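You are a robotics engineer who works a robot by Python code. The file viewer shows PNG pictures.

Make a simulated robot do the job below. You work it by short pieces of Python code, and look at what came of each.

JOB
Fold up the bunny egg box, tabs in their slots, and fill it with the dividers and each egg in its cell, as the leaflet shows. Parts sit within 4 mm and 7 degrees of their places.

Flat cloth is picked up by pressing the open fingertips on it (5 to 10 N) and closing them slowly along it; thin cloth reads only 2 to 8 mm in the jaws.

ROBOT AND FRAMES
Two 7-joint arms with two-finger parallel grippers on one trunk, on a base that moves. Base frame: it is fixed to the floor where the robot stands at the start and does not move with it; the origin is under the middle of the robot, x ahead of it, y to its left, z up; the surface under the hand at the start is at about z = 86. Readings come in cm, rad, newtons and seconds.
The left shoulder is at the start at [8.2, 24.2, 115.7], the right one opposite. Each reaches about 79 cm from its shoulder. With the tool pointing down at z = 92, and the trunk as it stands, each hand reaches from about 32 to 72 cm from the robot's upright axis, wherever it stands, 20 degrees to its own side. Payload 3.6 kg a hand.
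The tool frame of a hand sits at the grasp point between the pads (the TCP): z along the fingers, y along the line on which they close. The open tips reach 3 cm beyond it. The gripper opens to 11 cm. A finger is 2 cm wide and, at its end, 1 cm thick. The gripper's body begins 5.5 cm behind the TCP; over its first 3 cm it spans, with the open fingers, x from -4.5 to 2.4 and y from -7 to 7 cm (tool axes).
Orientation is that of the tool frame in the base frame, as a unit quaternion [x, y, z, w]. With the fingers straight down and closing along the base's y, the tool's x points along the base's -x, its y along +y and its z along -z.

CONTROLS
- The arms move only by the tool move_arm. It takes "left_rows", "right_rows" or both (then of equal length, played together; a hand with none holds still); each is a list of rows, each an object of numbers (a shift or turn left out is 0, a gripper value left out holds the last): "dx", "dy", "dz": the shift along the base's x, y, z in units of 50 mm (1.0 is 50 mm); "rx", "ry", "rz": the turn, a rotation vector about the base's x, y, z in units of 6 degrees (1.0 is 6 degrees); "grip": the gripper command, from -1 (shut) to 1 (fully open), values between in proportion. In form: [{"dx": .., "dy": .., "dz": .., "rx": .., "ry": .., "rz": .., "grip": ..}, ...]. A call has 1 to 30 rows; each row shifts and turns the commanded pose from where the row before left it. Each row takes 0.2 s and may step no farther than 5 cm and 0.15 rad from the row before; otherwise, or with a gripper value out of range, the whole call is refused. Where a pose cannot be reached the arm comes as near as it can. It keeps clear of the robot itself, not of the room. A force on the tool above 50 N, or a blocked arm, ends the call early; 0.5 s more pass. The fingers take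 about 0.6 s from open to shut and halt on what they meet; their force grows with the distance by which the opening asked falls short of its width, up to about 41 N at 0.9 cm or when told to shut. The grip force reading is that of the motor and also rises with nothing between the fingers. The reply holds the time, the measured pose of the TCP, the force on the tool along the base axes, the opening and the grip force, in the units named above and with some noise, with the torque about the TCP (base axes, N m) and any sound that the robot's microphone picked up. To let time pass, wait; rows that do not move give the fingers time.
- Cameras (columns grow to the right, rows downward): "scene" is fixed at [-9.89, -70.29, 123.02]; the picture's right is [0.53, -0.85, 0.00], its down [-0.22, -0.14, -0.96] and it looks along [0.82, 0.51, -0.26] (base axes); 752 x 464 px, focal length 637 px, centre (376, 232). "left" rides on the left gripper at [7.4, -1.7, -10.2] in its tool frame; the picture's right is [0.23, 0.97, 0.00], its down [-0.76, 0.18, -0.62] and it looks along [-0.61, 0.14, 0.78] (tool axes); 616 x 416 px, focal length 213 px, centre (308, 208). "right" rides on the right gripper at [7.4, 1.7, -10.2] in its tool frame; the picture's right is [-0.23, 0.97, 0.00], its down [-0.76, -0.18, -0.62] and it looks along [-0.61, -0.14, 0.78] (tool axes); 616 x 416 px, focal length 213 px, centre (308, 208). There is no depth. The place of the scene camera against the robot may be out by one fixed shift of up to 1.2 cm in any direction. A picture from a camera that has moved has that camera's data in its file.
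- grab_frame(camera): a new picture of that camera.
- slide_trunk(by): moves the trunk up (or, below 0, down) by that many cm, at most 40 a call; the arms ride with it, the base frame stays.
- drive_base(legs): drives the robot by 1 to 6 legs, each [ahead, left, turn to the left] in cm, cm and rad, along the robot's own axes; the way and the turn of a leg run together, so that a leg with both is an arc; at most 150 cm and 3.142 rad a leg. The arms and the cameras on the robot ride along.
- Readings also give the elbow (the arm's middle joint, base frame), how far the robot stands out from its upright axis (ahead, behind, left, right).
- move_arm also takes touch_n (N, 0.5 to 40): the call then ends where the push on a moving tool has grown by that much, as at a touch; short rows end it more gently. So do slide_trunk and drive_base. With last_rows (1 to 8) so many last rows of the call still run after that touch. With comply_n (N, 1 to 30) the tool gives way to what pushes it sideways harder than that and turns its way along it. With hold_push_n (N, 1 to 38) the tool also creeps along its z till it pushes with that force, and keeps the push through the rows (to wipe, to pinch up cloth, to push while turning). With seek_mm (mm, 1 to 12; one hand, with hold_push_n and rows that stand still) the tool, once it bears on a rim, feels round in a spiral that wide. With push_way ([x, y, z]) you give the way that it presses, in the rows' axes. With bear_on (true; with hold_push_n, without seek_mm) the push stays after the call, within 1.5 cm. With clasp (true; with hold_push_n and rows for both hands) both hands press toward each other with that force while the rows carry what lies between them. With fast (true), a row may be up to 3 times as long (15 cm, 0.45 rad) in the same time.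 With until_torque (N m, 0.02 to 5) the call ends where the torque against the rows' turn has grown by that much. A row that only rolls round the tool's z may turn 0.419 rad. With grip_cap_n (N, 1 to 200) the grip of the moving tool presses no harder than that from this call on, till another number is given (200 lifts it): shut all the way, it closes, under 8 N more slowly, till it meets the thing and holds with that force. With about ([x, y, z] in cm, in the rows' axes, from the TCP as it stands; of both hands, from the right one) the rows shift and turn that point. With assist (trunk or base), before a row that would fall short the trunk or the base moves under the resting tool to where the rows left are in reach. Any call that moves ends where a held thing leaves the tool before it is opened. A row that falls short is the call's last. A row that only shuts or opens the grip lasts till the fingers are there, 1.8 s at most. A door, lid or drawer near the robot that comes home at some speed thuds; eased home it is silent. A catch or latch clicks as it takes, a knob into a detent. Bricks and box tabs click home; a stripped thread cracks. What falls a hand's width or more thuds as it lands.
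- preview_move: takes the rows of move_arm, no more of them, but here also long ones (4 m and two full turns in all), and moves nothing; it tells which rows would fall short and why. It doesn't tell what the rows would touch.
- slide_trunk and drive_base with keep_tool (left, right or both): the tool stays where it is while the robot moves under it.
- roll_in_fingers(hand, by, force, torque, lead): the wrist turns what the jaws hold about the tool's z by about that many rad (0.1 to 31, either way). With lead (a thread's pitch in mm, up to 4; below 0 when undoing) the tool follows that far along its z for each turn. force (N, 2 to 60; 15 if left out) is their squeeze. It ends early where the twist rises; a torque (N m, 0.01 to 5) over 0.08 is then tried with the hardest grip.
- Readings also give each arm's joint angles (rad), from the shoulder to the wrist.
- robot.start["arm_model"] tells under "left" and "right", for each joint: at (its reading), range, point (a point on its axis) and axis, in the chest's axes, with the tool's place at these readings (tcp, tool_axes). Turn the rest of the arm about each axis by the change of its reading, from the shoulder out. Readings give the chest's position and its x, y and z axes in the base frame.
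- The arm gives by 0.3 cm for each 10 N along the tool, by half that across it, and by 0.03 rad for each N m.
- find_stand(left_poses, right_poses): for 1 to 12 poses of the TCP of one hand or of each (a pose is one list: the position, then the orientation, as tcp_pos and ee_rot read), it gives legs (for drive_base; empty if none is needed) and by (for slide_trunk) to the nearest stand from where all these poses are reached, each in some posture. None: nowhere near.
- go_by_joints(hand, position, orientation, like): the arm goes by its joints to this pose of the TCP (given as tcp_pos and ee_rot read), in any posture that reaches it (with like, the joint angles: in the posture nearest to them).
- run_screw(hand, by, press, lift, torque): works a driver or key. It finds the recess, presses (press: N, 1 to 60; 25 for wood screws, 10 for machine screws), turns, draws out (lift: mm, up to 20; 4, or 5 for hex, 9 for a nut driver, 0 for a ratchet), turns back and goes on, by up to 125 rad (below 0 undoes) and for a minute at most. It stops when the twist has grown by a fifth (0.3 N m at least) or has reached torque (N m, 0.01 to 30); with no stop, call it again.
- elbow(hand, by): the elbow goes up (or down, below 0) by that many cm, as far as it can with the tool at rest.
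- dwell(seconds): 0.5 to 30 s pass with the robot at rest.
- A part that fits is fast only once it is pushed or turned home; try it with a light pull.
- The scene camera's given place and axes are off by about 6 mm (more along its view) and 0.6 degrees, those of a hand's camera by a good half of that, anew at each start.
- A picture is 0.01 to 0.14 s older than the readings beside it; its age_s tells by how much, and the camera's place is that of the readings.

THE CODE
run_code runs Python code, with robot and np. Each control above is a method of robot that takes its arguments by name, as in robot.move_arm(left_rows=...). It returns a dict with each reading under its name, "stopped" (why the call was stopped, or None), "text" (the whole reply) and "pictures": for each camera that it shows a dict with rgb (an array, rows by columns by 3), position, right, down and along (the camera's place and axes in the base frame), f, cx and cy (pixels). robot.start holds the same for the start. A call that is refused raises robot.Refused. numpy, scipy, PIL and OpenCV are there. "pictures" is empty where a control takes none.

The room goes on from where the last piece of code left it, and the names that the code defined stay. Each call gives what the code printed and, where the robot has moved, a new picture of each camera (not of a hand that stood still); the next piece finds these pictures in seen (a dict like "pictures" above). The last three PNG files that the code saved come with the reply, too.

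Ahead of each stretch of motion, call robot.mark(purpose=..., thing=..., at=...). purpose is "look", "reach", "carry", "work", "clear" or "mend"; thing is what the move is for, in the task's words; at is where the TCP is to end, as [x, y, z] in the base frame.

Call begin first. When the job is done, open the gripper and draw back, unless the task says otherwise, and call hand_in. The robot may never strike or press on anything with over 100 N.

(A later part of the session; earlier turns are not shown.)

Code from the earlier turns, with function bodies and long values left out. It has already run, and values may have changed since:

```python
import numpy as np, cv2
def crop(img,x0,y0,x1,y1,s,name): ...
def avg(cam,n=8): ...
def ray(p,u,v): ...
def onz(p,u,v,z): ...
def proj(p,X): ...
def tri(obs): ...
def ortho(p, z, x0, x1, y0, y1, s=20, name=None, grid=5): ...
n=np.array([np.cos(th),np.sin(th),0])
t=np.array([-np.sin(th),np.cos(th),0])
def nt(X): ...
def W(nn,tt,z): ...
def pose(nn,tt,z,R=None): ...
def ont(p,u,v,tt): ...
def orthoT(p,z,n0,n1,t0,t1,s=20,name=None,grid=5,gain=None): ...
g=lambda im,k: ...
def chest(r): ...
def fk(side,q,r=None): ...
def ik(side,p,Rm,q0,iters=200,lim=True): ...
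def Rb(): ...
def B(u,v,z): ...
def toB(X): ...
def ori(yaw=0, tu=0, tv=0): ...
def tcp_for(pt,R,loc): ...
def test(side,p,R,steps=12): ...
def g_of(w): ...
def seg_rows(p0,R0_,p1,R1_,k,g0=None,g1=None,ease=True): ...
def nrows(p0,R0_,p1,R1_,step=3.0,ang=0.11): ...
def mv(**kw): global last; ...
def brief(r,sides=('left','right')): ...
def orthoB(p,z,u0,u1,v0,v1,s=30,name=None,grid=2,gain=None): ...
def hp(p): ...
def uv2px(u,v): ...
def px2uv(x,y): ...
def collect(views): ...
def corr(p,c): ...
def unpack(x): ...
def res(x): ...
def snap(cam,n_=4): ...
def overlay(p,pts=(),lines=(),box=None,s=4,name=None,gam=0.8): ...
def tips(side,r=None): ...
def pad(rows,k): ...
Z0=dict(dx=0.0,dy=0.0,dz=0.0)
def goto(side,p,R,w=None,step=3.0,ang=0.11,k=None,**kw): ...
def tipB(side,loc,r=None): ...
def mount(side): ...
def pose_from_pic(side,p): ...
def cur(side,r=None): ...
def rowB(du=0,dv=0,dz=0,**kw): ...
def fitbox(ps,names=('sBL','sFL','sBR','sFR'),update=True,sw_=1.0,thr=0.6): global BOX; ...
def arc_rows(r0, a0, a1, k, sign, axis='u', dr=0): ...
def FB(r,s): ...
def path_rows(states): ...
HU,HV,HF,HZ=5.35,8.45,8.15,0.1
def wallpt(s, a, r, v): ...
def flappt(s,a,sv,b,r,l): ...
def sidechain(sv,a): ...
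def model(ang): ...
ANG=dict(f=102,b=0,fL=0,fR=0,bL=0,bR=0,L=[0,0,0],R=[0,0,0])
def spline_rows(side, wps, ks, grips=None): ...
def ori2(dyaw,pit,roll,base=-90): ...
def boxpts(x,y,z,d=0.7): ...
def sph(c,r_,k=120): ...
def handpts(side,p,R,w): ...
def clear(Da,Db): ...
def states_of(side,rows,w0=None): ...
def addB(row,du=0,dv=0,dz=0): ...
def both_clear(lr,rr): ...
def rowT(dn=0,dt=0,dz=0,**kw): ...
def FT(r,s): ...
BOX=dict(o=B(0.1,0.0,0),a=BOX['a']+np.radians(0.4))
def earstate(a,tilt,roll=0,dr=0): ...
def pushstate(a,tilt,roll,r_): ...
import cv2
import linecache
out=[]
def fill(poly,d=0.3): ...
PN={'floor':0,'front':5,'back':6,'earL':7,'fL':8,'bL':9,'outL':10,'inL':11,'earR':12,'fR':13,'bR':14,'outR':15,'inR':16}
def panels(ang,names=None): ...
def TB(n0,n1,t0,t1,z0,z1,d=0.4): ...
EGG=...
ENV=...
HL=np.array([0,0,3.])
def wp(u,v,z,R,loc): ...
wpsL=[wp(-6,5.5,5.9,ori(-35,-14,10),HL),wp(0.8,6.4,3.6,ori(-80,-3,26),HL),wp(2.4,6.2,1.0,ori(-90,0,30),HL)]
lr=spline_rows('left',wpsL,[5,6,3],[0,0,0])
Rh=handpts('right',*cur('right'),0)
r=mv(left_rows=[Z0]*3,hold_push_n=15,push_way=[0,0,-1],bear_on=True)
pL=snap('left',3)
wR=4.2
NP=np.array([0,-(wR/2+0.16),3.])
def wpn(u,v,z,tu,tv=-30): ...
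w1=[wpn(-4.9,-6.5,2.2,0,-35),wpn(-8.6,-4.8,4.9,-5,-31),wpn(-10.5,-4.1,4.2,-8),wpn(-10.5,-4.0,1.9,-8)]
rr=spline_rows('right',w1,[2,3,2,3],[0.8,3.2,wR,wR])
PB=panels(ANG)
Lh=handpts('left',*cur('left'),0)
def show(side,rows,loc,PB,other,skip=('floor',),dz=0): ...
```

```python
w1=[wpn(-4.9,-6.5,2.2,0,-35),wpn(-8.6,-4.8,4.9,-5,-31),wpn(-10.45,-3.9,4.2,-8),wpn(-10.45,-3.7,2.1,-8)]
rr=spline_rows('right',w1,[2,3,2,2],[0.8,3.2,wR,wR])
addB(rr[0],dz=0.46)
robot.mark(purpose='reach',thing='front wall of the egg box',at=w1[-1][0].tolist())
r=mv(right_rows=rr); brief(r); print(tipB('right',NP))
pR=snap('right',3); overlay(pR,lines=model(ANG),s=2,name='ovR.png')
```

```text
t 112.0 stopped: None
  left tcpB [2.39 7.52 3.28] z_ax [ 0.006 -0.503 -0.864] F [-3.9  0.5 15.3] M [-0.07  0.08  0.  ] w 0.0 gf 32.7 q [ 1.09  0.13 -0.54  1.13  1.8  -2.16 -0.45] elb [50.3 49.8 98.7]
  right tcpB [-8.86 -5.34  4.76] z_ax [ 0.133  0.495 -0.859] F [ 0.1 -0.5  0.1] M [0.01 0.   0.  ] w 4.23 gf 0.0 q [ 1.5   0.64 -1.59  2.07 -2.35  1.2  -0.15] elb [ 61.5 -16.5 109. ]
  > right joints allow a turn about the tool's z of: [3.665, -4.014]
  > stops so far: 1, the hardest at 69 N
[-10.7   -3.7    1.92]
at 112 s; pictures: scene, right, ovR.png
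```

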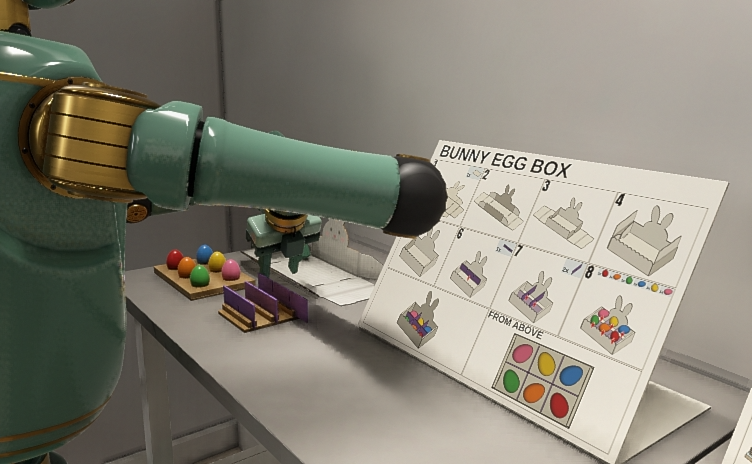

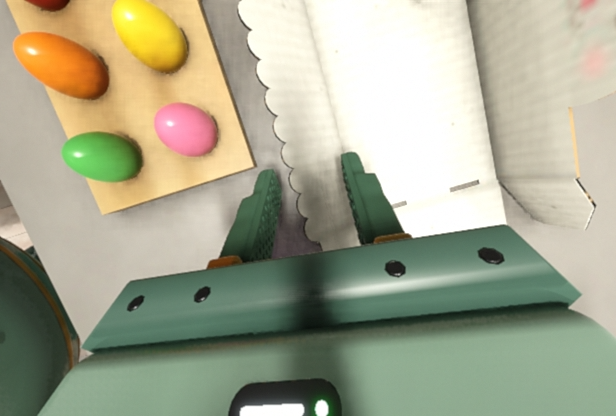

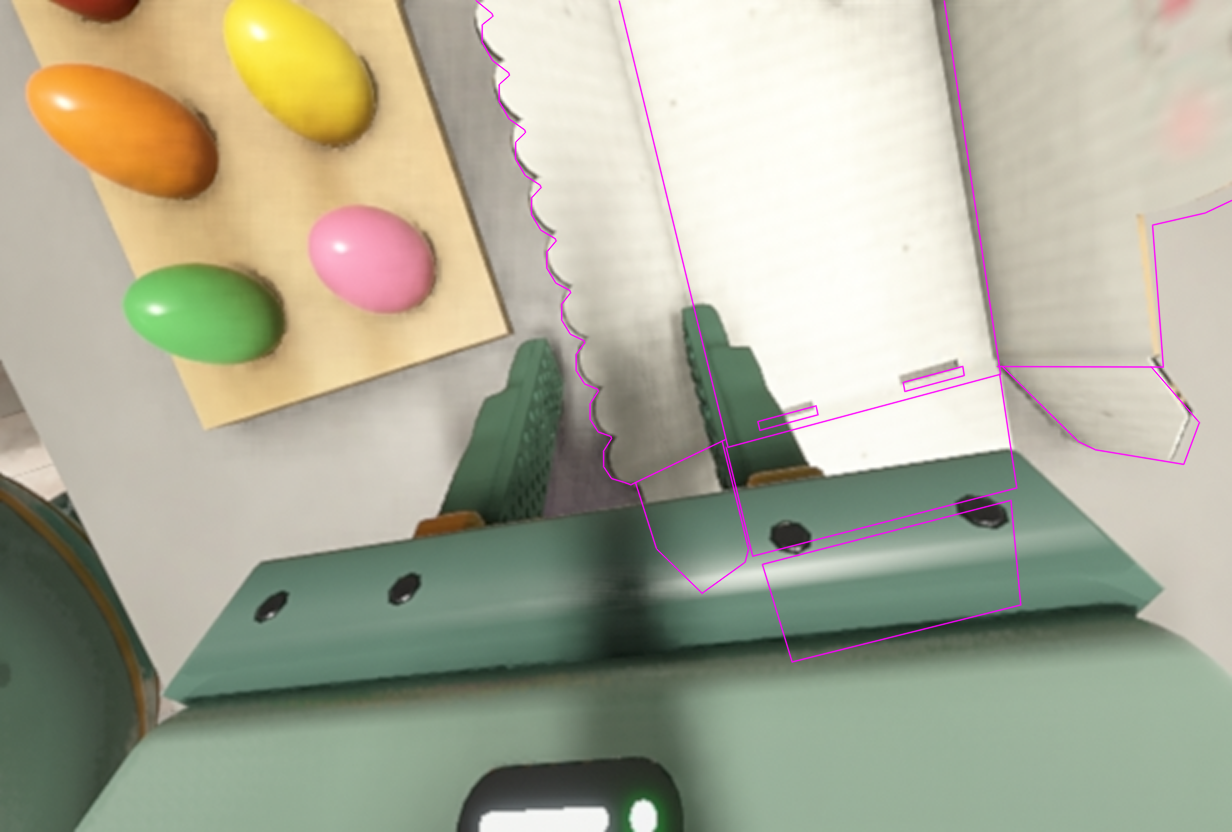

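```python
w2=[wpn(-9.9,-3.8,2.15,-8),wpn(-9.0,-3.9,2.9,-8),wpn(-7.9,-4,3.55,-7),wpn(-6.2,-4,4.05,-4),wpn(-4.79,-4,4.25,-1),wpn(-3.54,-4,3.88,0),wpn(-2.73,-4,3.3,0),wpn(-2.2,-4,2.68,0)]
rr=spline_rows('right',w2,[1,1,1,1,1,1,1,2])+[Z0]*4
print(both_clear([],rr))
robot.mark(purpose='work',thing='front wall of the egg box (crease it)',at=w2[-1][0].tolist())
r=mv(right_rows=rr); brief(r); print(tipB('right',NP))
pR=snap('right',3); pL=snap('left',3); A2=dict(ANG,f=148,b=88)
overlay(pR,lines=model(A2),s=2,name='ovR.png'); overlay(pL,lines=model(A2),s=2,name='ovL.png')
```

```text
[10.4, 10.2, 10.0, 9.4, 9.1, 8.9, 8.7, 8.6, 8.5, 8.5, 8.5, 8.5, 8.5]
t 114.7 stopped: None
  left tcpB [2.54 7.57 3.29] z_ax [ 0.011 -0.505 -0.863] F [-1.   0.2 15.6] M [-0.1  -0.03  0.04] w 0.0 gf 32.0 q [ 1.09  0.13 -0.53  1.13  1.79 -2.15 -0.46] elb [50.2 49.7 98.5]
  right tcpB [ 0.26 -5.6   5.26] z_ax [-0.003  0.502 -0.865] F [-3.5  0.1  5. ] M [ 0.02  0.17 -0.01] w 4.24 gf 1.0 q [ 1.53  0.57 -1.52  1.63 -1.91  1.2  -0.68] elb [ 62.2 -14.6 110. ]
  > right joints allow a turn about the tool's z of: [4.189, -2.269]
  > stops so far: 1, the hardest at 69 N
[-2.01 -4.09  2.68]
at 115 s; pictures: scene, right, ovR.png, ovL.png
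```

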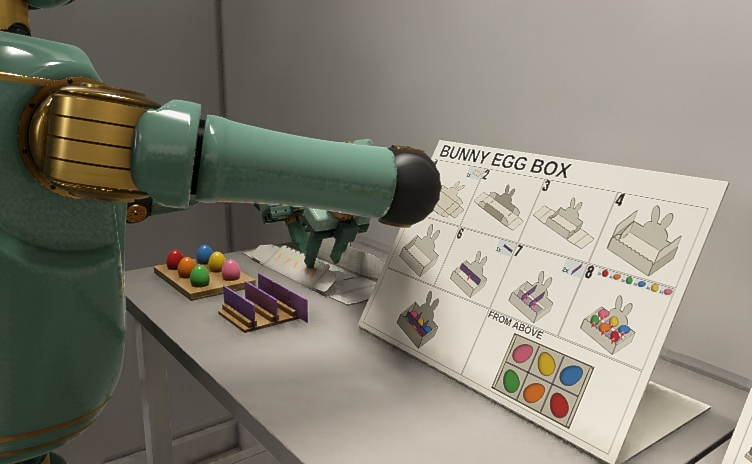

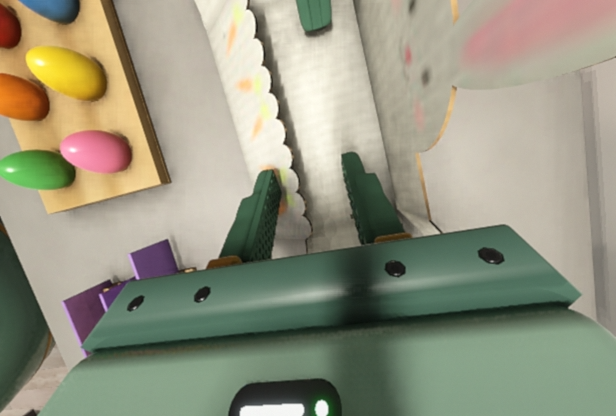

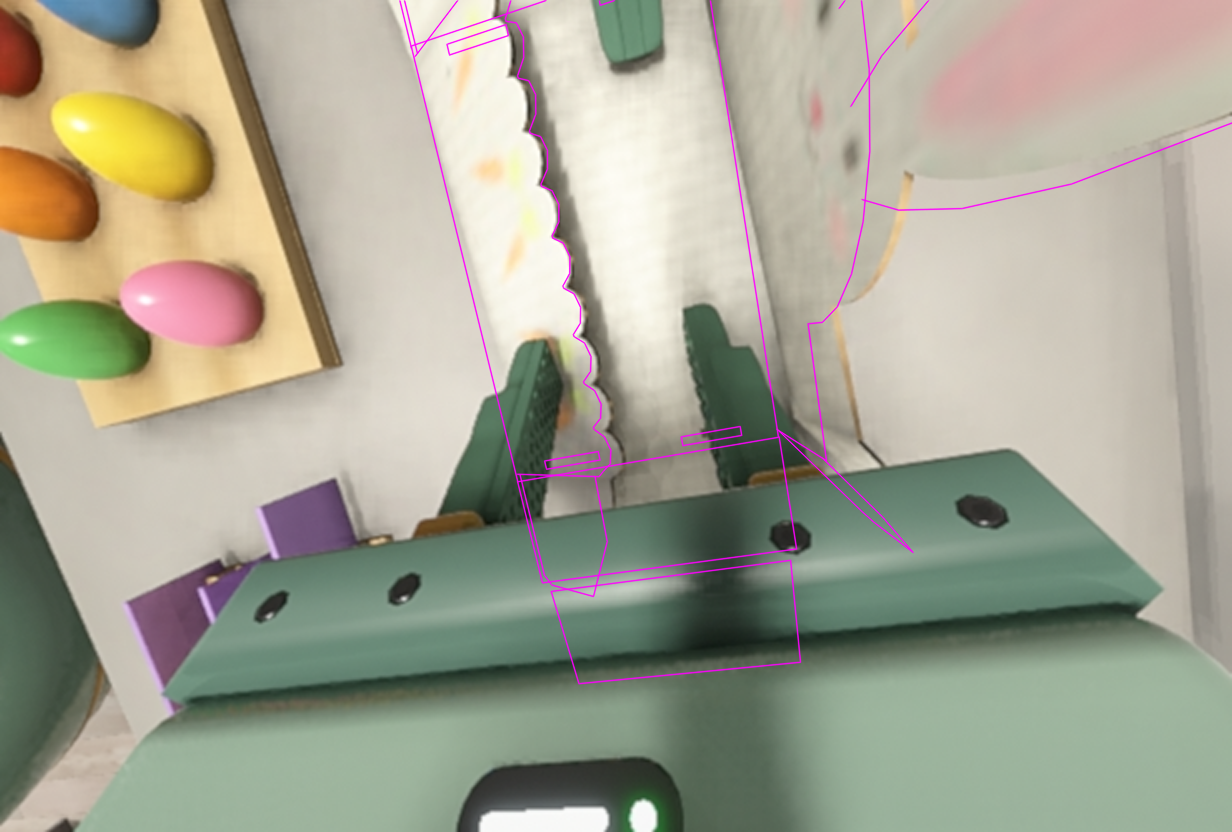

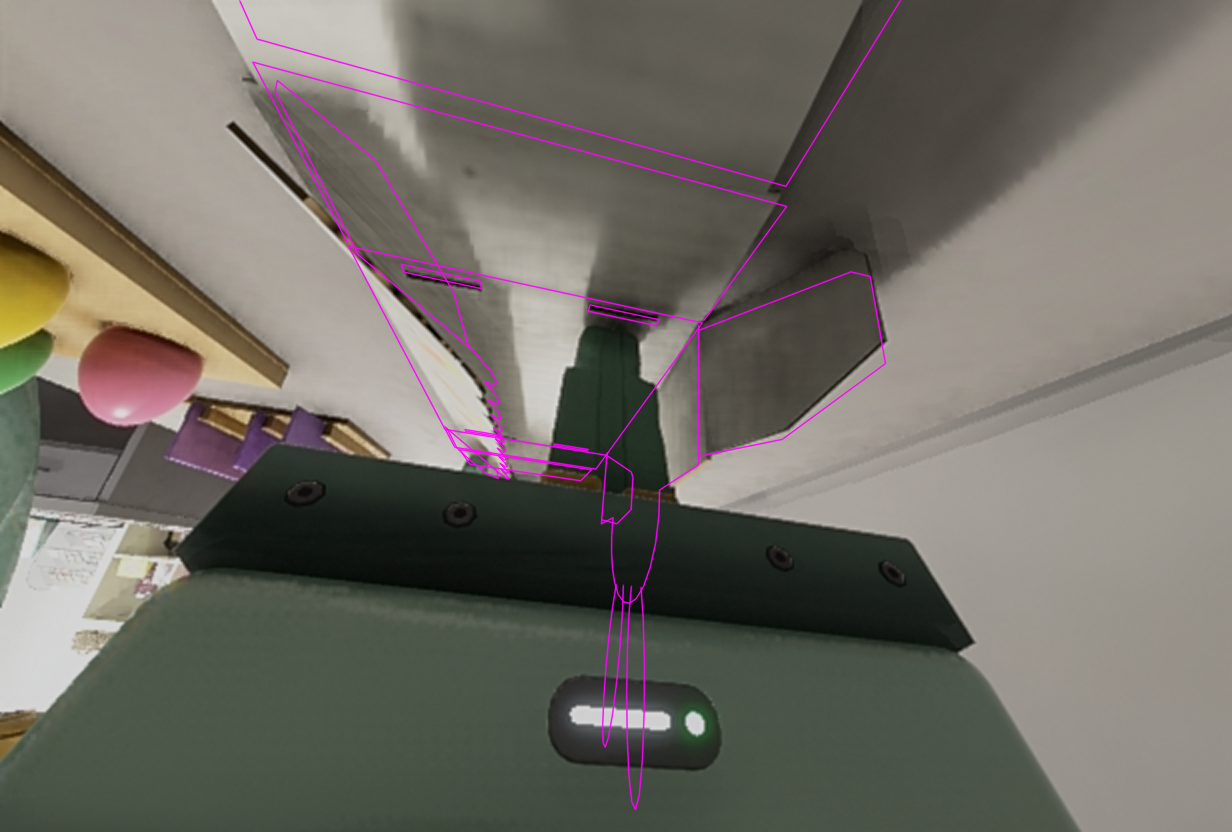

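```python
w3=[wpn(-3.3,-4,3.1,0),wpn(-4.7,-4,3.0,0.5),wpn(-5.7,-4,2.3,1.5),wpn(-5.75,-4,1.2,2)]
rr=spline_rows('right',w3,[1,1,1,2])
robot.mark(purpose='work',thing='front wall (hold it upright) and floor of the egg box',at=w3[-1][0].tolist())
r=mv(right_rows=rr); brief(r,['right']); print(tipB('right',NP))
r=mv(right_rows=[Z0]*3,hold_push_n=10,push_way=[0,0,-1],bear_on=True); brief(r); print(tipB('right',NP),tipB('right',NP*[1,-1,1]))
pR=snap('right',3); pL=snap('left',3); ANG.update(f=88,b=84,fL=-3,fR=-3)
overlay(pR,lines=model(ANG),s=2,name='ovR.png'); overlay(pL,lines=model(ANG),s=2,name='ovL.png')
```

```text
t 116.5 stopped: None
  right tcpB [-3.37 -5.3   3.77] z_ax [-0.032  0.495 -0.868] F [-0.1 -0.   0.2] M [0.03 0.02 0.02] w 4.25 gf 0.4 q [ 1.49  0.59 -1.54  1.74 -1.96  1.18 -0.58] elb [ 61.8 -15.  108.9]
  > right joints allow a turn about the tool's z of: [4.189, -2.443]
  > stops so far: 1, the hardest at 69 N
[-5.72 -3.85  1.23]
t 117.5 stopped: None
  left tcpB [2.54 7.57 3.29] z_ax [ 0.012 -0.503 -0.864] F [ 1.5  0.3 14.5] M [-0.09 -0.05  0.03] w 0.0 gf 32.5 q [ 1.09  0.13 -0.53  1.13  1.78 -2.15 -0.46] elb [50.2 49.7 98.5]
  right tcpB [-3.5  -5.36  3.18] z_ax [-0.023  0.5   -0.866] F [-2.3 -3.3 11.1] M [-0.01 -0.17 -0.06] w 4.21 gf 0.0 q [ 1.48  0.59 -1.54  1.74 -1.97  1.16 -0.58] elb [ 61.6 -15.2 108.6]
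  > right joints allow a turn about the tool's z of: [4.189, -2.443]
  > stops so far: 1, the hardest at 69 N
[-5.83 -3.9   0.62] [-1.31 -3.82  0.54]
at 118 s; pictures: scene, right, ovR.png, ovL.png
```

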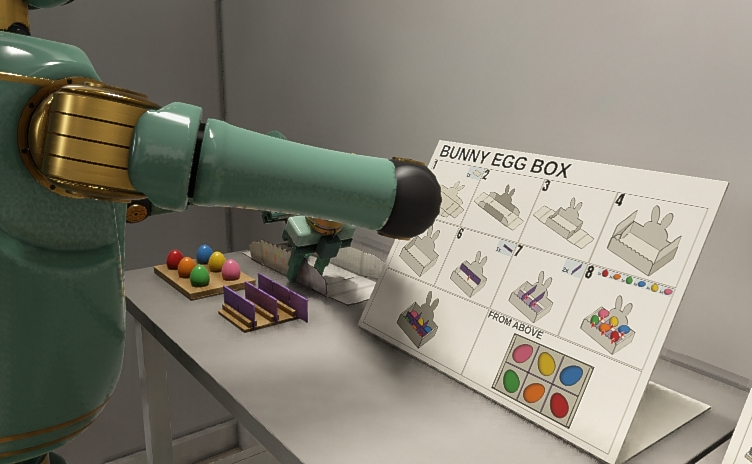

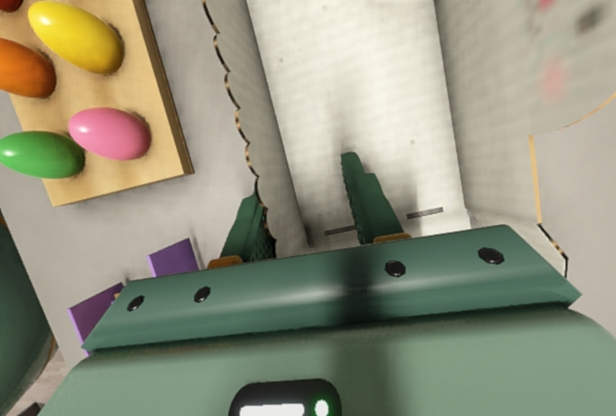

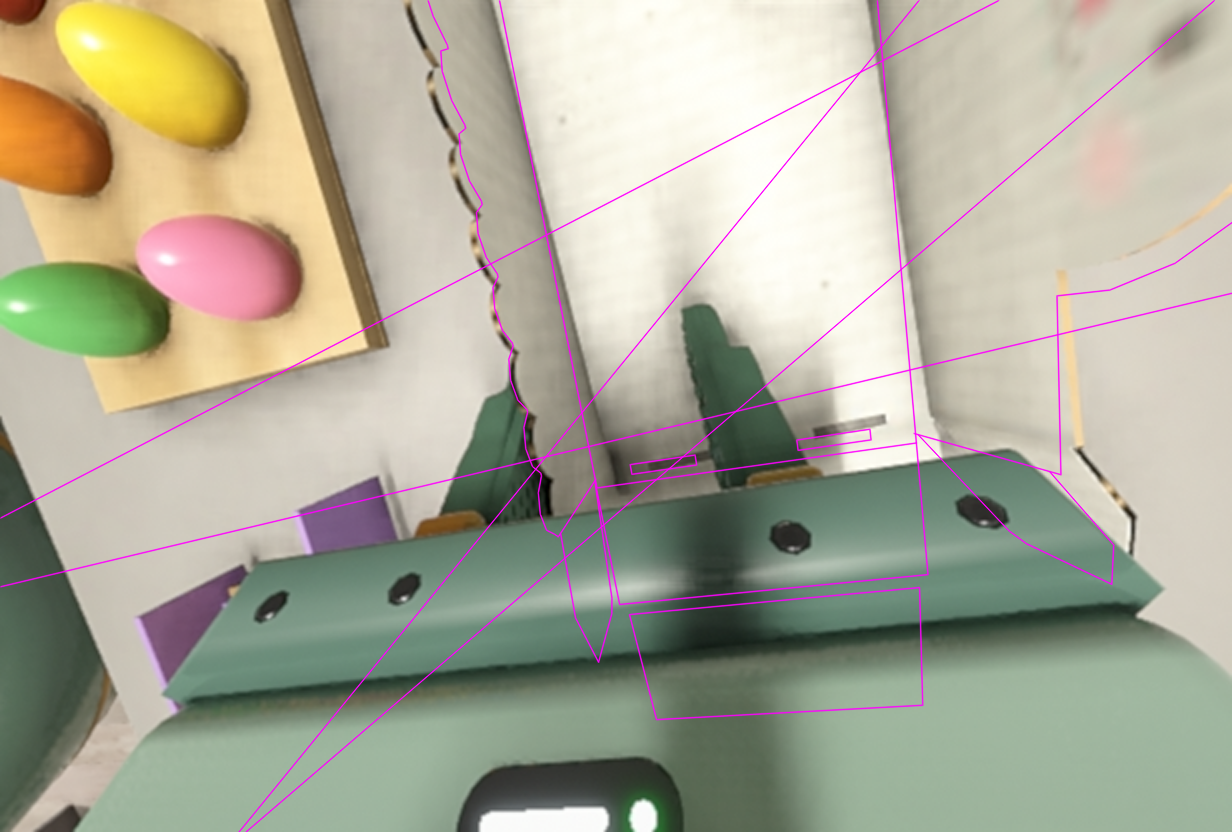

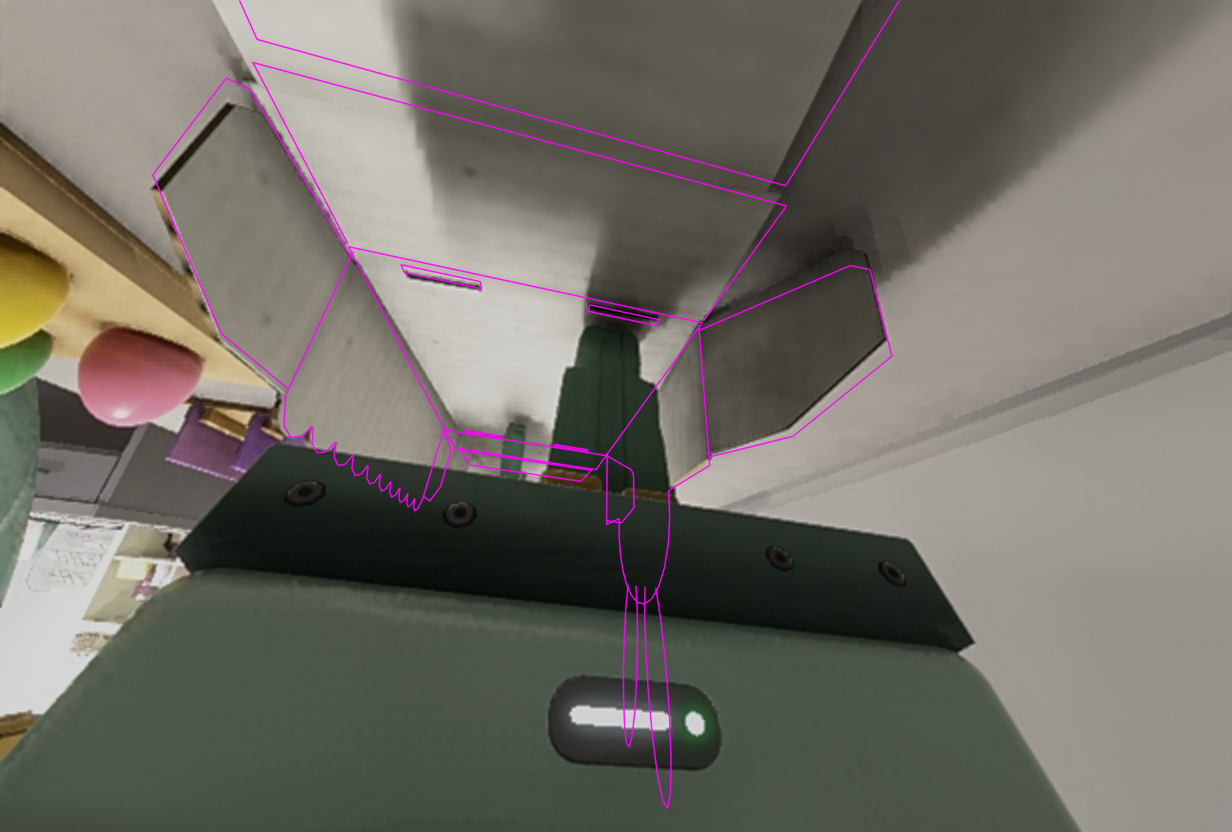

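```python
orthoB(pR,0.2,-7,7,-10,4,s=55,name='oR.png',grid=1)
orthoB(pL,0.2,-7,7,2,16,s=55,name='oL.png',grid=1)
```

```text
at 118 s; pictures: oR.png, oL.png
```

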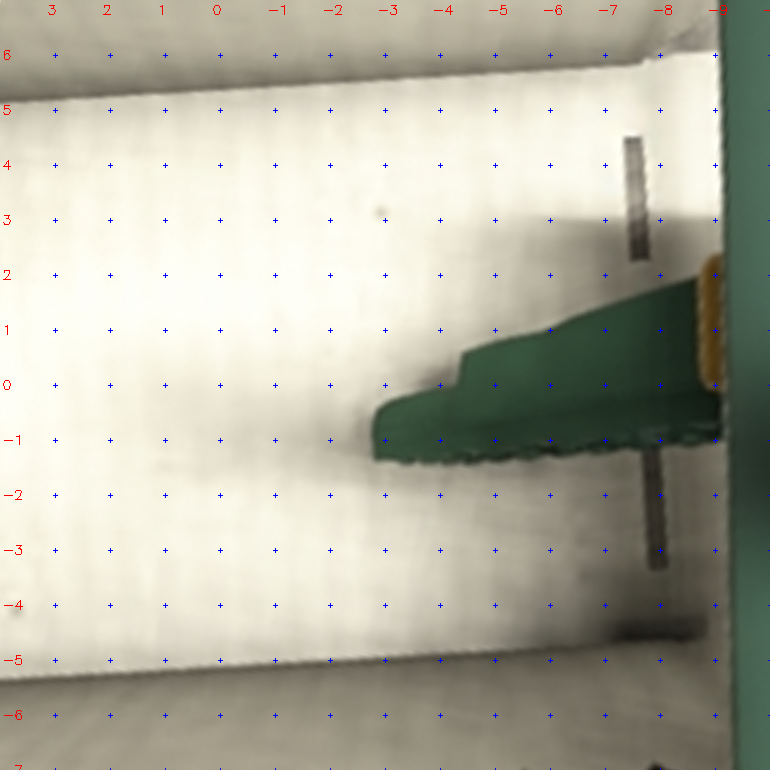

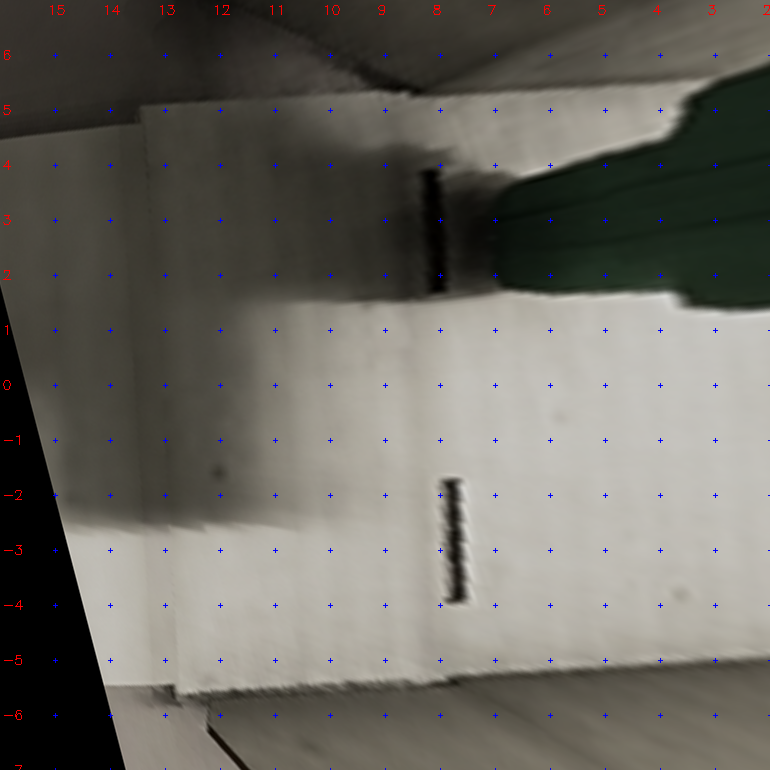

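```python
def shiftbox(du,dv,dyaw):
    global BOX
    BOX=dict(o=B(du,dv,0),a=BOX['a']+np.radians(dyaw))
shiftbox(0.45,-0.02,3.35); print(nt(BOX['o']),np.degrees(BOX['a'])+20.5)
rows=[rowT(dt=d) for d in (0.4,0.8,0.8,0.8,0.8,0.4)]+[Z0]
print(robot.preview_move(left_rows=rows,right_rows=rows)['text'])
robot.mark(purpose='work',thing='egg box blank (slide its left side over the table edge)',at=(cur('left')[0]+4*t).tolist())
r=mv(left_rows=rows,right_rows=rows,hold_push_n=8,push_way=[0,0,-1],bear_on=True); brief(r)
BOX=dict(o=BOX['o']+4*t,a=BOX['a'])
pR=snap('right',3); pL=snap('left',3)
orthoB(pR,0.2,-7,7,-10,4,s=55,name='oR.png',grid=1)
orthoB(pL,0.2,-7,7,2,16,s=55,name='oL.png',grid=1)
print(tipB('left',HL),tipB('right',NP))
```

```text
[75.2 26.6 86. ] 0.9615420341499892
every row is in reach
t 119.2 stopped: None
  left tcpB [ 2.45 11.33  3.25] z_ax [-0.022 -0.502 -0.865] F [ 0.8 -0.6  7.1] M [-0.11 -0.02 -0.01] w 0.0 gf 32.1 q [ 1.09  0.2  -0.51  1.12  1.85 -2.19 -0.49] elb [50. 52. 99.]
  right tcpB [-4.01 -1.28  3.27] z_ax [ 0.005  0.496 -0.868] F [-0.8 -5.5  7.9] M [-0.08 -0.17 -0.09] w 4.22 gf 0.0 q [ 1.49  0.47 -1.54  1.66 -2.    1.17 -0.53] elb [ 62.6 -11.8 108.4]
  > left joints allow a turn about the tool's z of: [2.443, -3.665]
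  > right joints allow a turn about the tool's z of: [4.014, -2.443]
  > stops so far: 1, the hardest at 69 N
[2.32 5.83 0.65] [-6.32 -3.68  0.71]
at 119 s; pictures: scene, right, left, oR.png, oL.png
```

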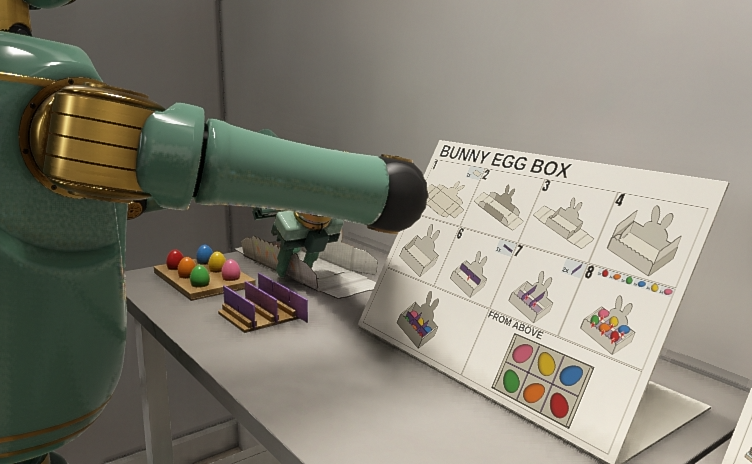

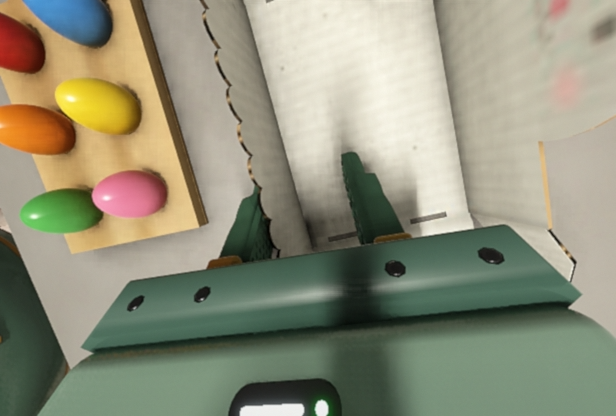

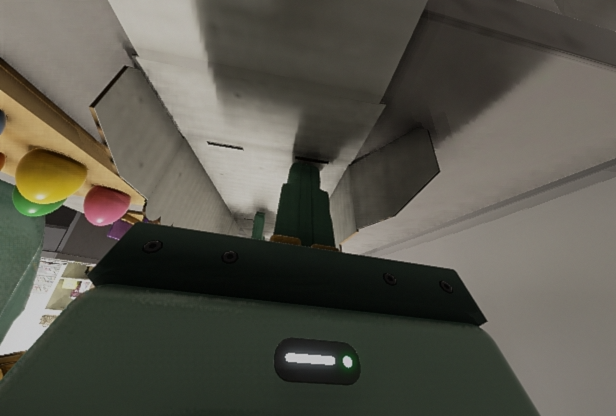

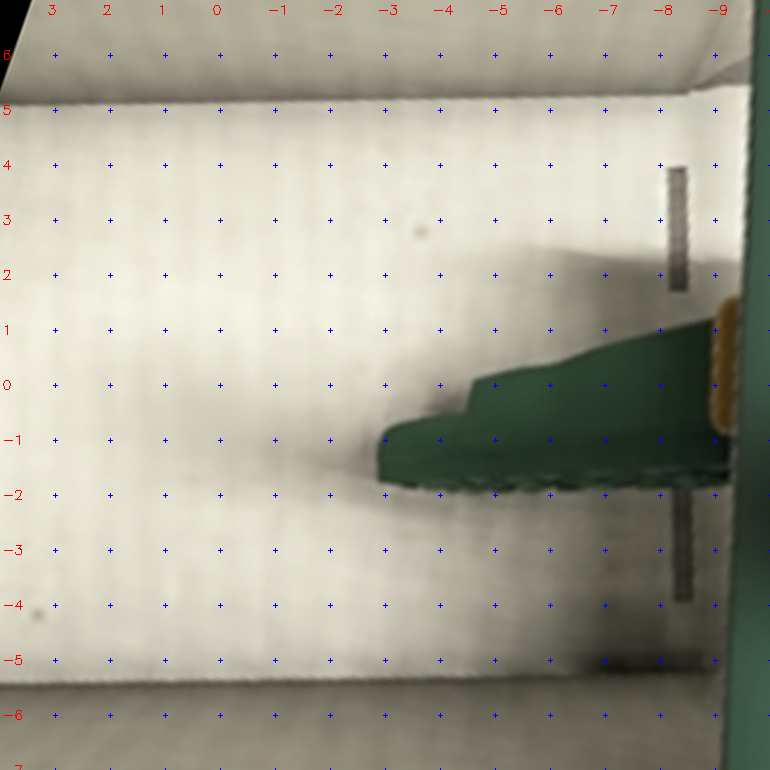

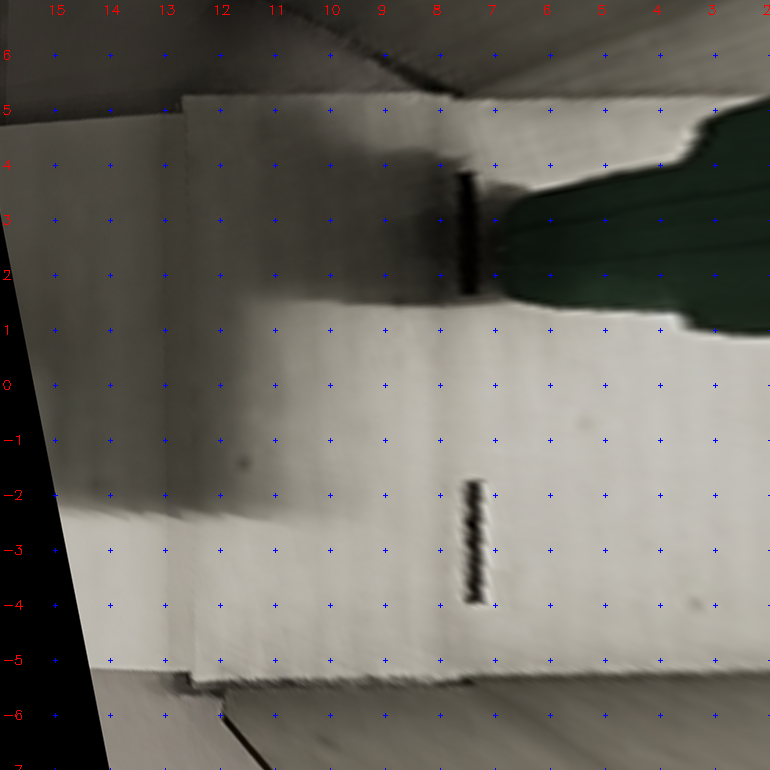

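```python
shiftbox(0.08,-0.49,0.9); print(nt(BOX['o']),np.degrees(BOX['a'])+20.5)
ANG.update(f=83,b=84)
orthoT(pL,86.0,70,95,36,52,s=30,name='oT.png',grid=2)
def wflap(s,sv,up,v0,z0,w,tilt=30,tu=0):
    # s=+1 back flap (pusher: near finger), -1 front flap (pusher: far finger); up,v0 given as for the back-left flap
    R=ori(-90,tu,sv*tilt); return wp(s*up,sv*v0,z0,R,np.array([0,-s*(w/2+0.16+0.5),3.]))
def flapang(side,st,s,sv,a):
    p,R,w=st; h=w/2+0.16; k=-s
    P=np.vstack([boxpts((-1,1),sorted((k*h,k*(h+1))),(0.8,3),.2),boxpts((-1.1,1.1),sorted((k*h,k*(h+1.75))),(-5.5,0.8),.25)])
    Q=np.array([toB(x) for x in p+R.apply(P)]); a_=np.radians(a)
    d=Q-np.array([s*HU,sv*HF,HZ]); rr_=d@np.array([s*np.cos(a_),0,np.sin(a_)]); ni=d@np.array([-s*np.sin(a_),0,np.cos(a_)]); lv=d[:,1]*sv
    l=np.hypot(ni,lv); m=(rr_<np.interp(l,[0,2.5,5,5.01],[4.5,4.4,3.0,-9]))&(rr_>0.2)
    if not m.any(): return None
    ps=np.degrees(np.arctan2(ni,lv)); ps[ps<-120]+=360; i=np.argmax(np.where(m,ps,-999)); return round(float(ps[i])),round(float(l[i]),1),round(float(rr_[i]),1)
SW=[(7.5,10.9,0.5),(5.4,10.9,1.5),(4.0,10.2,2.6),(2.9,9.0,3.2),(2.6,7.4,3.0),(3.3,6.1,1.9),(4.4,5.5,0.3)]
pre=[(2.0,7.6,3.2,0),(4.5,10.0,5.7,0),(9.0,11.6,5.3,0),(10.2,10.9,2.2,0)]
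wb=[wflap(1,1,*x) for x in pre]+[wflap(1,1,a,b,1.6,w) for a,b,w in SW]
lr=spline_rows('left',wb,[1,2,2,2,2,1,1,1,1,1,2],[None]*4+[w for a,b,w in SW]); 
PB=panels(ANG); Rh=handpts('right',*cur('right'),4.2)
for st in states_of('left',lr):
    H=handpts('left',*st); print(np.round(toB(st[0]),1),round(st[2],1),flapang('left',st,1,1,86),clear(H,{'bL':PB['bL']})[0],clear(H,{k:PB[k] for k in('back','earL')}),clear(H,Rh)[0],'nmax',round(max((v@n).max() for v in H.values()),1))
print(robot.preview_move(left_rows=lr)['text'])
```

```text
[75.3 30.1 86. ] 1.8615420341499878
[2.7 9.1 5.8] 0.0 (115, 3.4, 3.4) 1.8 (1.8, 'fingers', 'back') 10.0 nmax 84.7
[ 3.9 10.3  7. ] 0.0 (81, 2.5, 4.3) 0.8 (0.8, 'fingers', 'back') 10.8 nmax 85.9
[ 5.2 11.5  8.3] 0.0 None 1.4 (1.7, 'fingers', 'back') 11.8 nmax 87.1
[ 7.4 12.3  8.1] 0.0 None 1.3 (2.2, 'fingers', 'back') 12.8 nmax 89.3
[ 9.7 13.1  7.9] 0.0 None 1.8 (3.8, 'fingers', 'back') 14.1 nmax 91.5
[10.3 12.7  6.3] 0.0 None 0.8 (4.0, 'fingers', 'back') 14.2 nmax 92.2
[10.9 12.4  4.8] 0.0 (-57, 5.0, 2.9) 1.2 (4.5, 'fingers', 'back') 14.5 nmax 92.8
[ 9.6 12.4  4.5] 0.2 (-35, 5.0, 2.7) 0.1 (3.3, 'fingers', 'back') 14.2 nmax 91.5
[ 8.4 12.4  4.2] 0.5 (-8, 4.9, 2.9) 0.1 (2.4, 'fingers', 'back') 14.0 nmax 90.3
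[ 6.8 12.4  4.2] 1.5 (27, 3.3, 3.9) 0.0 (1.9, 'fingers', 'back') 13.8 nmax 88.7
[ 6.  11.7  4.2] 2.6 (59, 2.3, 1.9) 0.0 (1.6, 'fingers', 'back') 12.7 nmax 87.9
[ 5.2 10.5  4.2] 3.2 (90, 2.1, 1.9) 0.0 (1.3, 'fingers', 'back') 11.2 nmax 87.1
[4.8 8.9 4.2] 3.0 (124, 2.9, 1.8) 0.1 (0.6, 'fingers', 'back') 9.6 nmax 86.8
[4.9 7.6 4.2] 1.9 (150, 3.4, 1.9) 0.0 (0.2, 'fingers', 'back') 8.7 nmax 87.0
[5.1 7.3 4.2] 1.1 (161, 3.4, 1.9) 0.1 (0.0, 'fingers', 'back') 8.7 nmax 87.1
[5.2 7.  4.2] 0.3 (170, 3.6, 2.0) 0.1 (0.1, 'fingers', 'back') 8.7 nmax 87.3
left hand would fall short: row 6, 7 (row 6: the arm is stretched; short by 1.8 cm and 0.0 rad; another posture of the arm reaches the last pose; with assist the robot looks for a place from which the rows are in reach)
at 119 s; pictures: scene, oT.png
```

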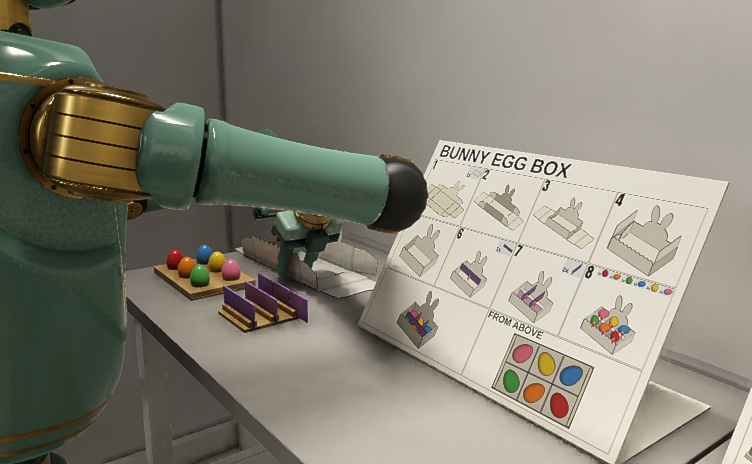

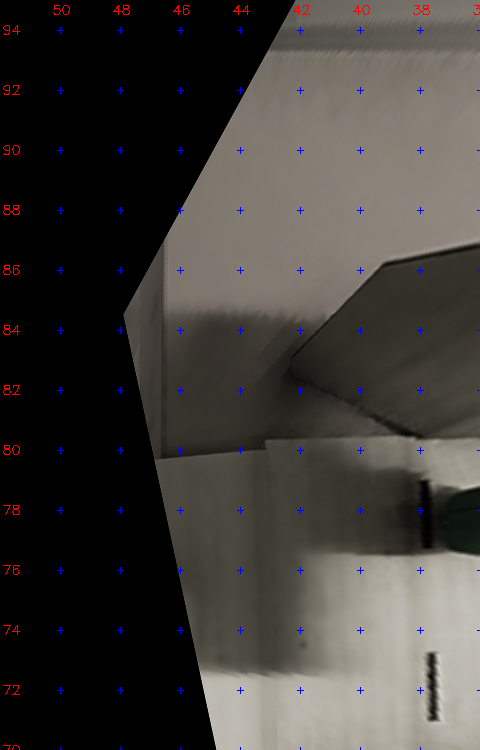

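```python
SW=[(7.7,10.7,0.5,-12),(5.6,10.9,1.5,-8),(4.0,10.3,2.6,-4),(2.8,9.0,3.3,-1),(2.6,7.4,3.1,0),(3.3,6.1,2.0,0),(4.4,5.5,0.3,0)]
pre=[(2.0,7.8,3.4,0,30,-2),(4.5,10.4,5.8,0,30,-8),(9.3,12.3,5.2,0,30,-14),(10.2,10.8,2.2,0,30,-14)]
wb=[wflap(1,1,*x) for x in pre]+[wflap(1,1,a,b,1.6,w,30,tu) for a,b,w,tu in SW]
lr=spline_rows('left',wb,[1,2,2,2,2,1,1,1,1,1,3],[None]*4+[x[2] for x in SW]); 
for st in states_of('left',lr):
    H=handpts('left',*st); print(np.round(toB(st[0]),1),round(st[2],1),flapang('left',st,1,1,86),clear(H,{'bL':PB['bL']})[0],clear(H,{k:PB[k] for k in('back','earL')}),clear(H,Rh)[0],'nmax',round(max((v@n).max() for v in H.values()),1))
print(robot.preview_move(left_rows=lr)['text'])
```

```text
[2.6 9.3 6. ] 0.0 (111, 3.3, 3.6) 1.9 (1.9, 'fingers', 'back') 10.1 nmax 84.4
[ 3.6 10.6  7.2] 0.0 (69, 2.5, 4.4) 1.0 (0.9, 'fingers', 'back') 11.0 nmax 85.1
[ 4.7 11.9  8.5] 0.0 None 1.9 (2.2, 'fingers', 'back') 11.9 nmax 85.8
[ 7.  12.9  8.2] 0.0 None 1.6 (2.6, 'fingers', 'back') 12.7 nmax 87.7
[ 9.2 13.8  7.9] 0.0 None 2.0 (4.4, 'fingers', 'back') 13.8 nmax 89.5
[ 9.7 13.1  6.4] 0.0 None 0.8 (4.3, 'fingers', 'back') 13.6 nmax 90.0
[10.1 12.3  4.9] 0.0 (-54, 4.9, 2.9) 0.8 (3.9, 'fingers', 'back') 13.6 nmax 90.5
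[ 9.  12.3  4.6] 0.2 (-21, 4.8, 3.0) 0.0 (3.2, 'fingers', 'back') 13.5 nmax 89.5
[ 8.  12.3  4.3] 0.5 (-4, 4.7, 3.0) 0.1 (2.3, 'fingers', 'back') 13.4 nmax 88.6
[ 6.6 12.5  4.3] 1.5 (29, 3.2, 3.7) 0.1 (1.9, 'fingers', 'back') 13.6 nmax 87.6
[ 5.7 11.9  4.3] 2.6 (57, 2.4, 1.8) 0.1 (1.7, 'fingers', 'back') 12.8 nmax 87.3
[ 5.1 10.5  4.2] 3.3 (90, 3.2, 1.8) 0.0 (1.3, 'fingers', 'back') 11.2 nmax 86.9
[4.8 8.9 4.2] 3.1 (124, 2.9, 1.8) 0.1 (0.7, 'fingers', 'back') 9.6 nmax 86.8
[5.  7.6 4.2] 2.0 (150, 3.4, 1.9) 0.1 (0.3, 'fingers', 'back') 8.7 nmax 87.0
[5.  7.4 4.2] 1.4 (157, 3.4, 1.9) 0.1 (0.1, 'fingers', 'back') 8.7 nmax 87.1
[5.1 7.2 4.2] 0.9 (164, 3.5, 1.9) 0.1 (0.0, 'fingers', 'back') 8.7 nmax 87.2
[5.2 7.  4.2] 0.3 (170, 3.6, 2.0) 0.1 (0.1, 'fingers', 'back') 8.7 nmax 87.3
every row is in reach
at 119 s; pictures: scene
```

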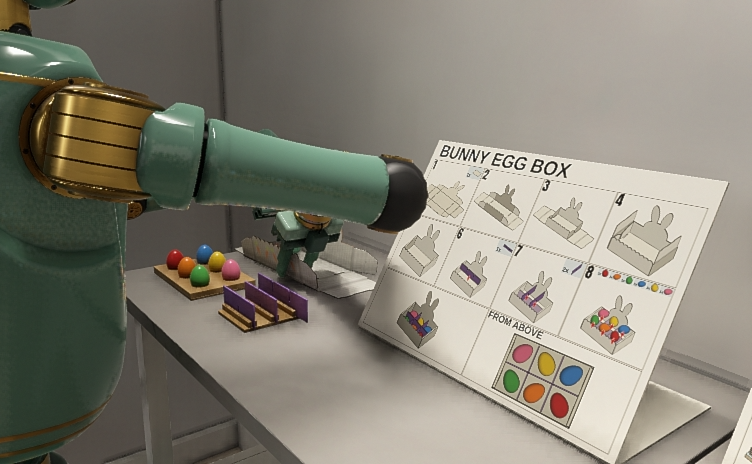

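```python
robot.mark(purpose='work',thing='floor of the egg box blank (hold it down)',at=cur('right')[0].tolist())
r=mv(right_rows=[Z0]*2,hold_push_n=16,push_way=[0,0,-1],bear_on=True)
pre=[(1.8,7.9,3.7,0,30,-2),(4.3,10.6,6.0,0,30,-8),(9.4,12.3,5.4,0,30,-14),(10.3,10.8,2.2,0,30,-14)]
wb=[wflap(1,1,*x) for x in pre]
lr=spline_rows('left',wb,[2,2,2,2]); addB(lr[0],dz=0.22)
robot.mark(purpose='reach',thing='back-left corner flap',at=wb[-1][0].tolist())
r=mv(left_rows=lr); brief(r); print(tipB('left',[0,-0.66,3]))
pL=snap('left',2); overlay(pL,lines=model(ANG),s=2,name='ovL.png')
```

```text
t 122.2 stopped: None
  left tcpB [10.25 12.43  4.73] z_ax [ 0.234 -0.477 -0.847] F [ 0.3 -0.2  0.8] M [-0.03  0.01  0.01] w 0.0 gf 32.3 q [ 1.21  0.18 -0.42  0.87  1.52 -1.84 -0.8 ] elb [ 51.8  51.7 102.4]
  right tcpB [-4.11 -4.68  3.29] z_ax [ 0.019  0.498 -0.867] F [-2.8 -5.1 16.1] M [-0.06 -0.33 -0.09] w 4.2 gf 0.2 q [ 1.49  0.48 -1.54  1.67 -2.    1.16 -0.53] elb [ 62.5 -11.8 108.2]
  > left joints allow a turn about the tool's z of: [2.094, -3.84]
  > stops so far: 1, the hardest at 69 N
[10.31 10.92  2.06]
at 122 s; pictures: scene, left, ovL.png
```

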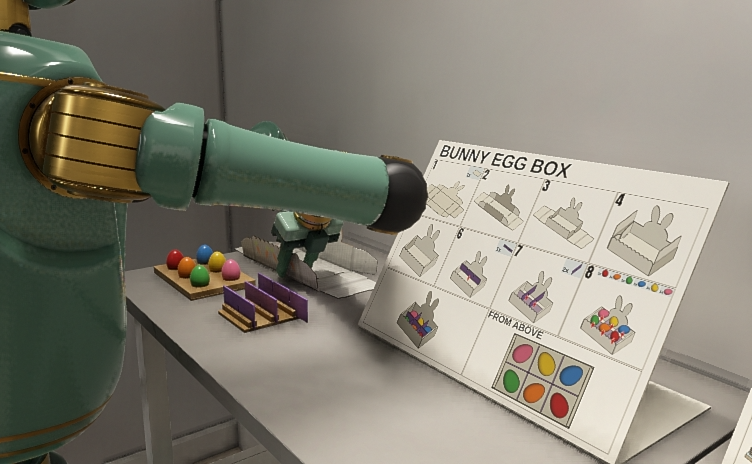

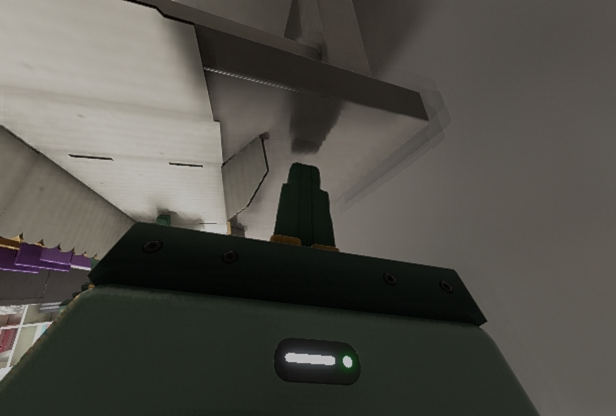

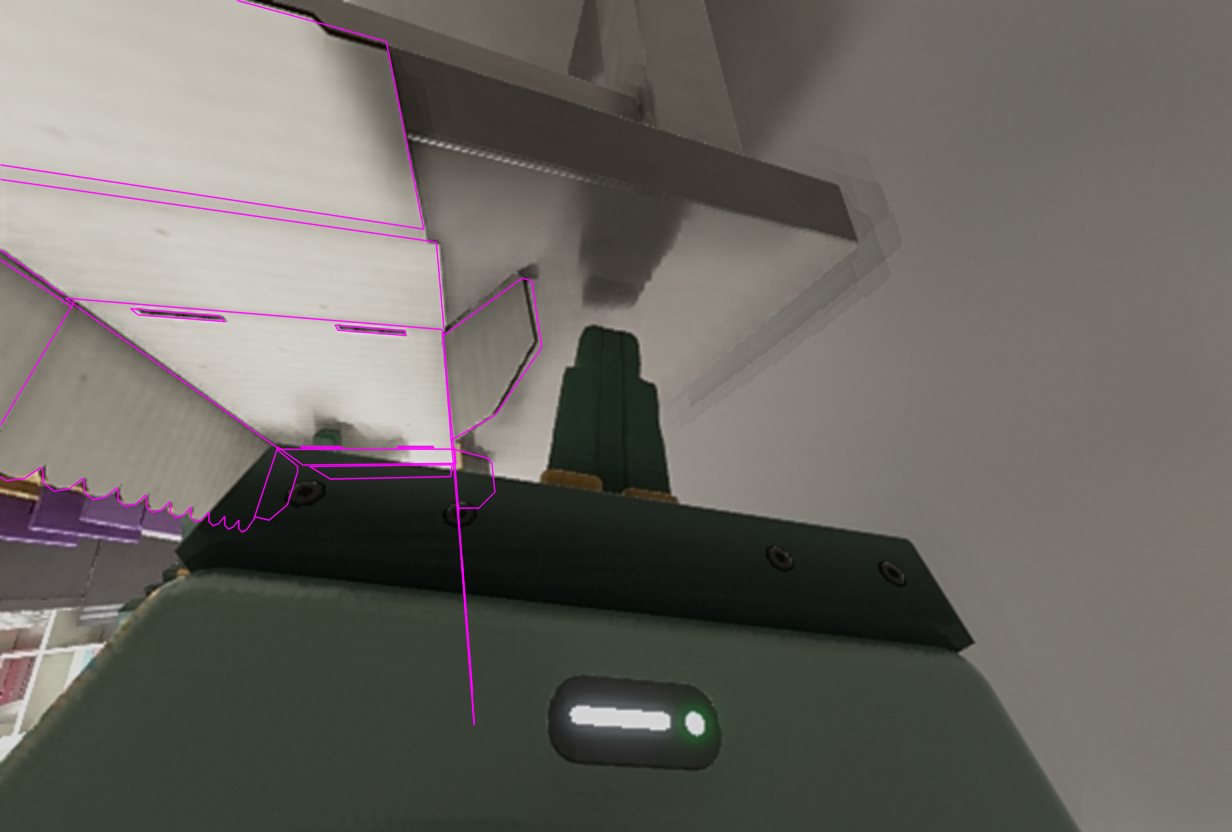

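```python
wb=[wflap(1,1,a,b,1.6,w,30,tu) for a,b,w,tu in SW]
lr=spline_rows('left',wb,[2,1,1,2,2,2,3],[x[2] for x in SW])
robot.mark(purpose='work',thing='back-left corner flap (fold it in)',at=wb[-1][0].tolist())
r=mv(left_rows=lr,grip_cap_n=8); brief(r)
pL=snap('left',2); pR=snap('right',2); A2=dict(ANG,b=90,bL=175)
overlay(pL,lines=model(A2),box=(100,40,500,280),s=3,name='ovL.png'); overlay(pL,box=(220,110,400,260),s=6,name='zL.png')
```

```text
t 125.2 stopped: None
  left tcpB [5.24 6.88 4.07] z_ax [ 0.003 -0.498 -0.867] F [0.  0.  0.3] M [ 0.02  0.01 -0.03] w 1.3 gf 0.0 q [ 1.18  0.14 -0.51  0.97  1.76 -2.12 -0.52] elb [ 51.8  50.1 101.2]
  right tcpB [-4.1  -4.66  3.29] z_ax [ 0.019  0.499 -0.867] F [-4.2 -4.3 16. ] M [-0.04 -0.31 -0.12] w 4.22 gf 0.0 q [ 1.48  0.48 -1.54  1.67 -2.    1.16 -0.53] elb [ 62.5 -11.8 108.2]
  > left joints allow a turn about the tool's z of: [2.443, -3.665]
  > stops so far: 1, the hardest at 69 N
at 125 s; pictures: scene, left, ovL.png, zL.png
```

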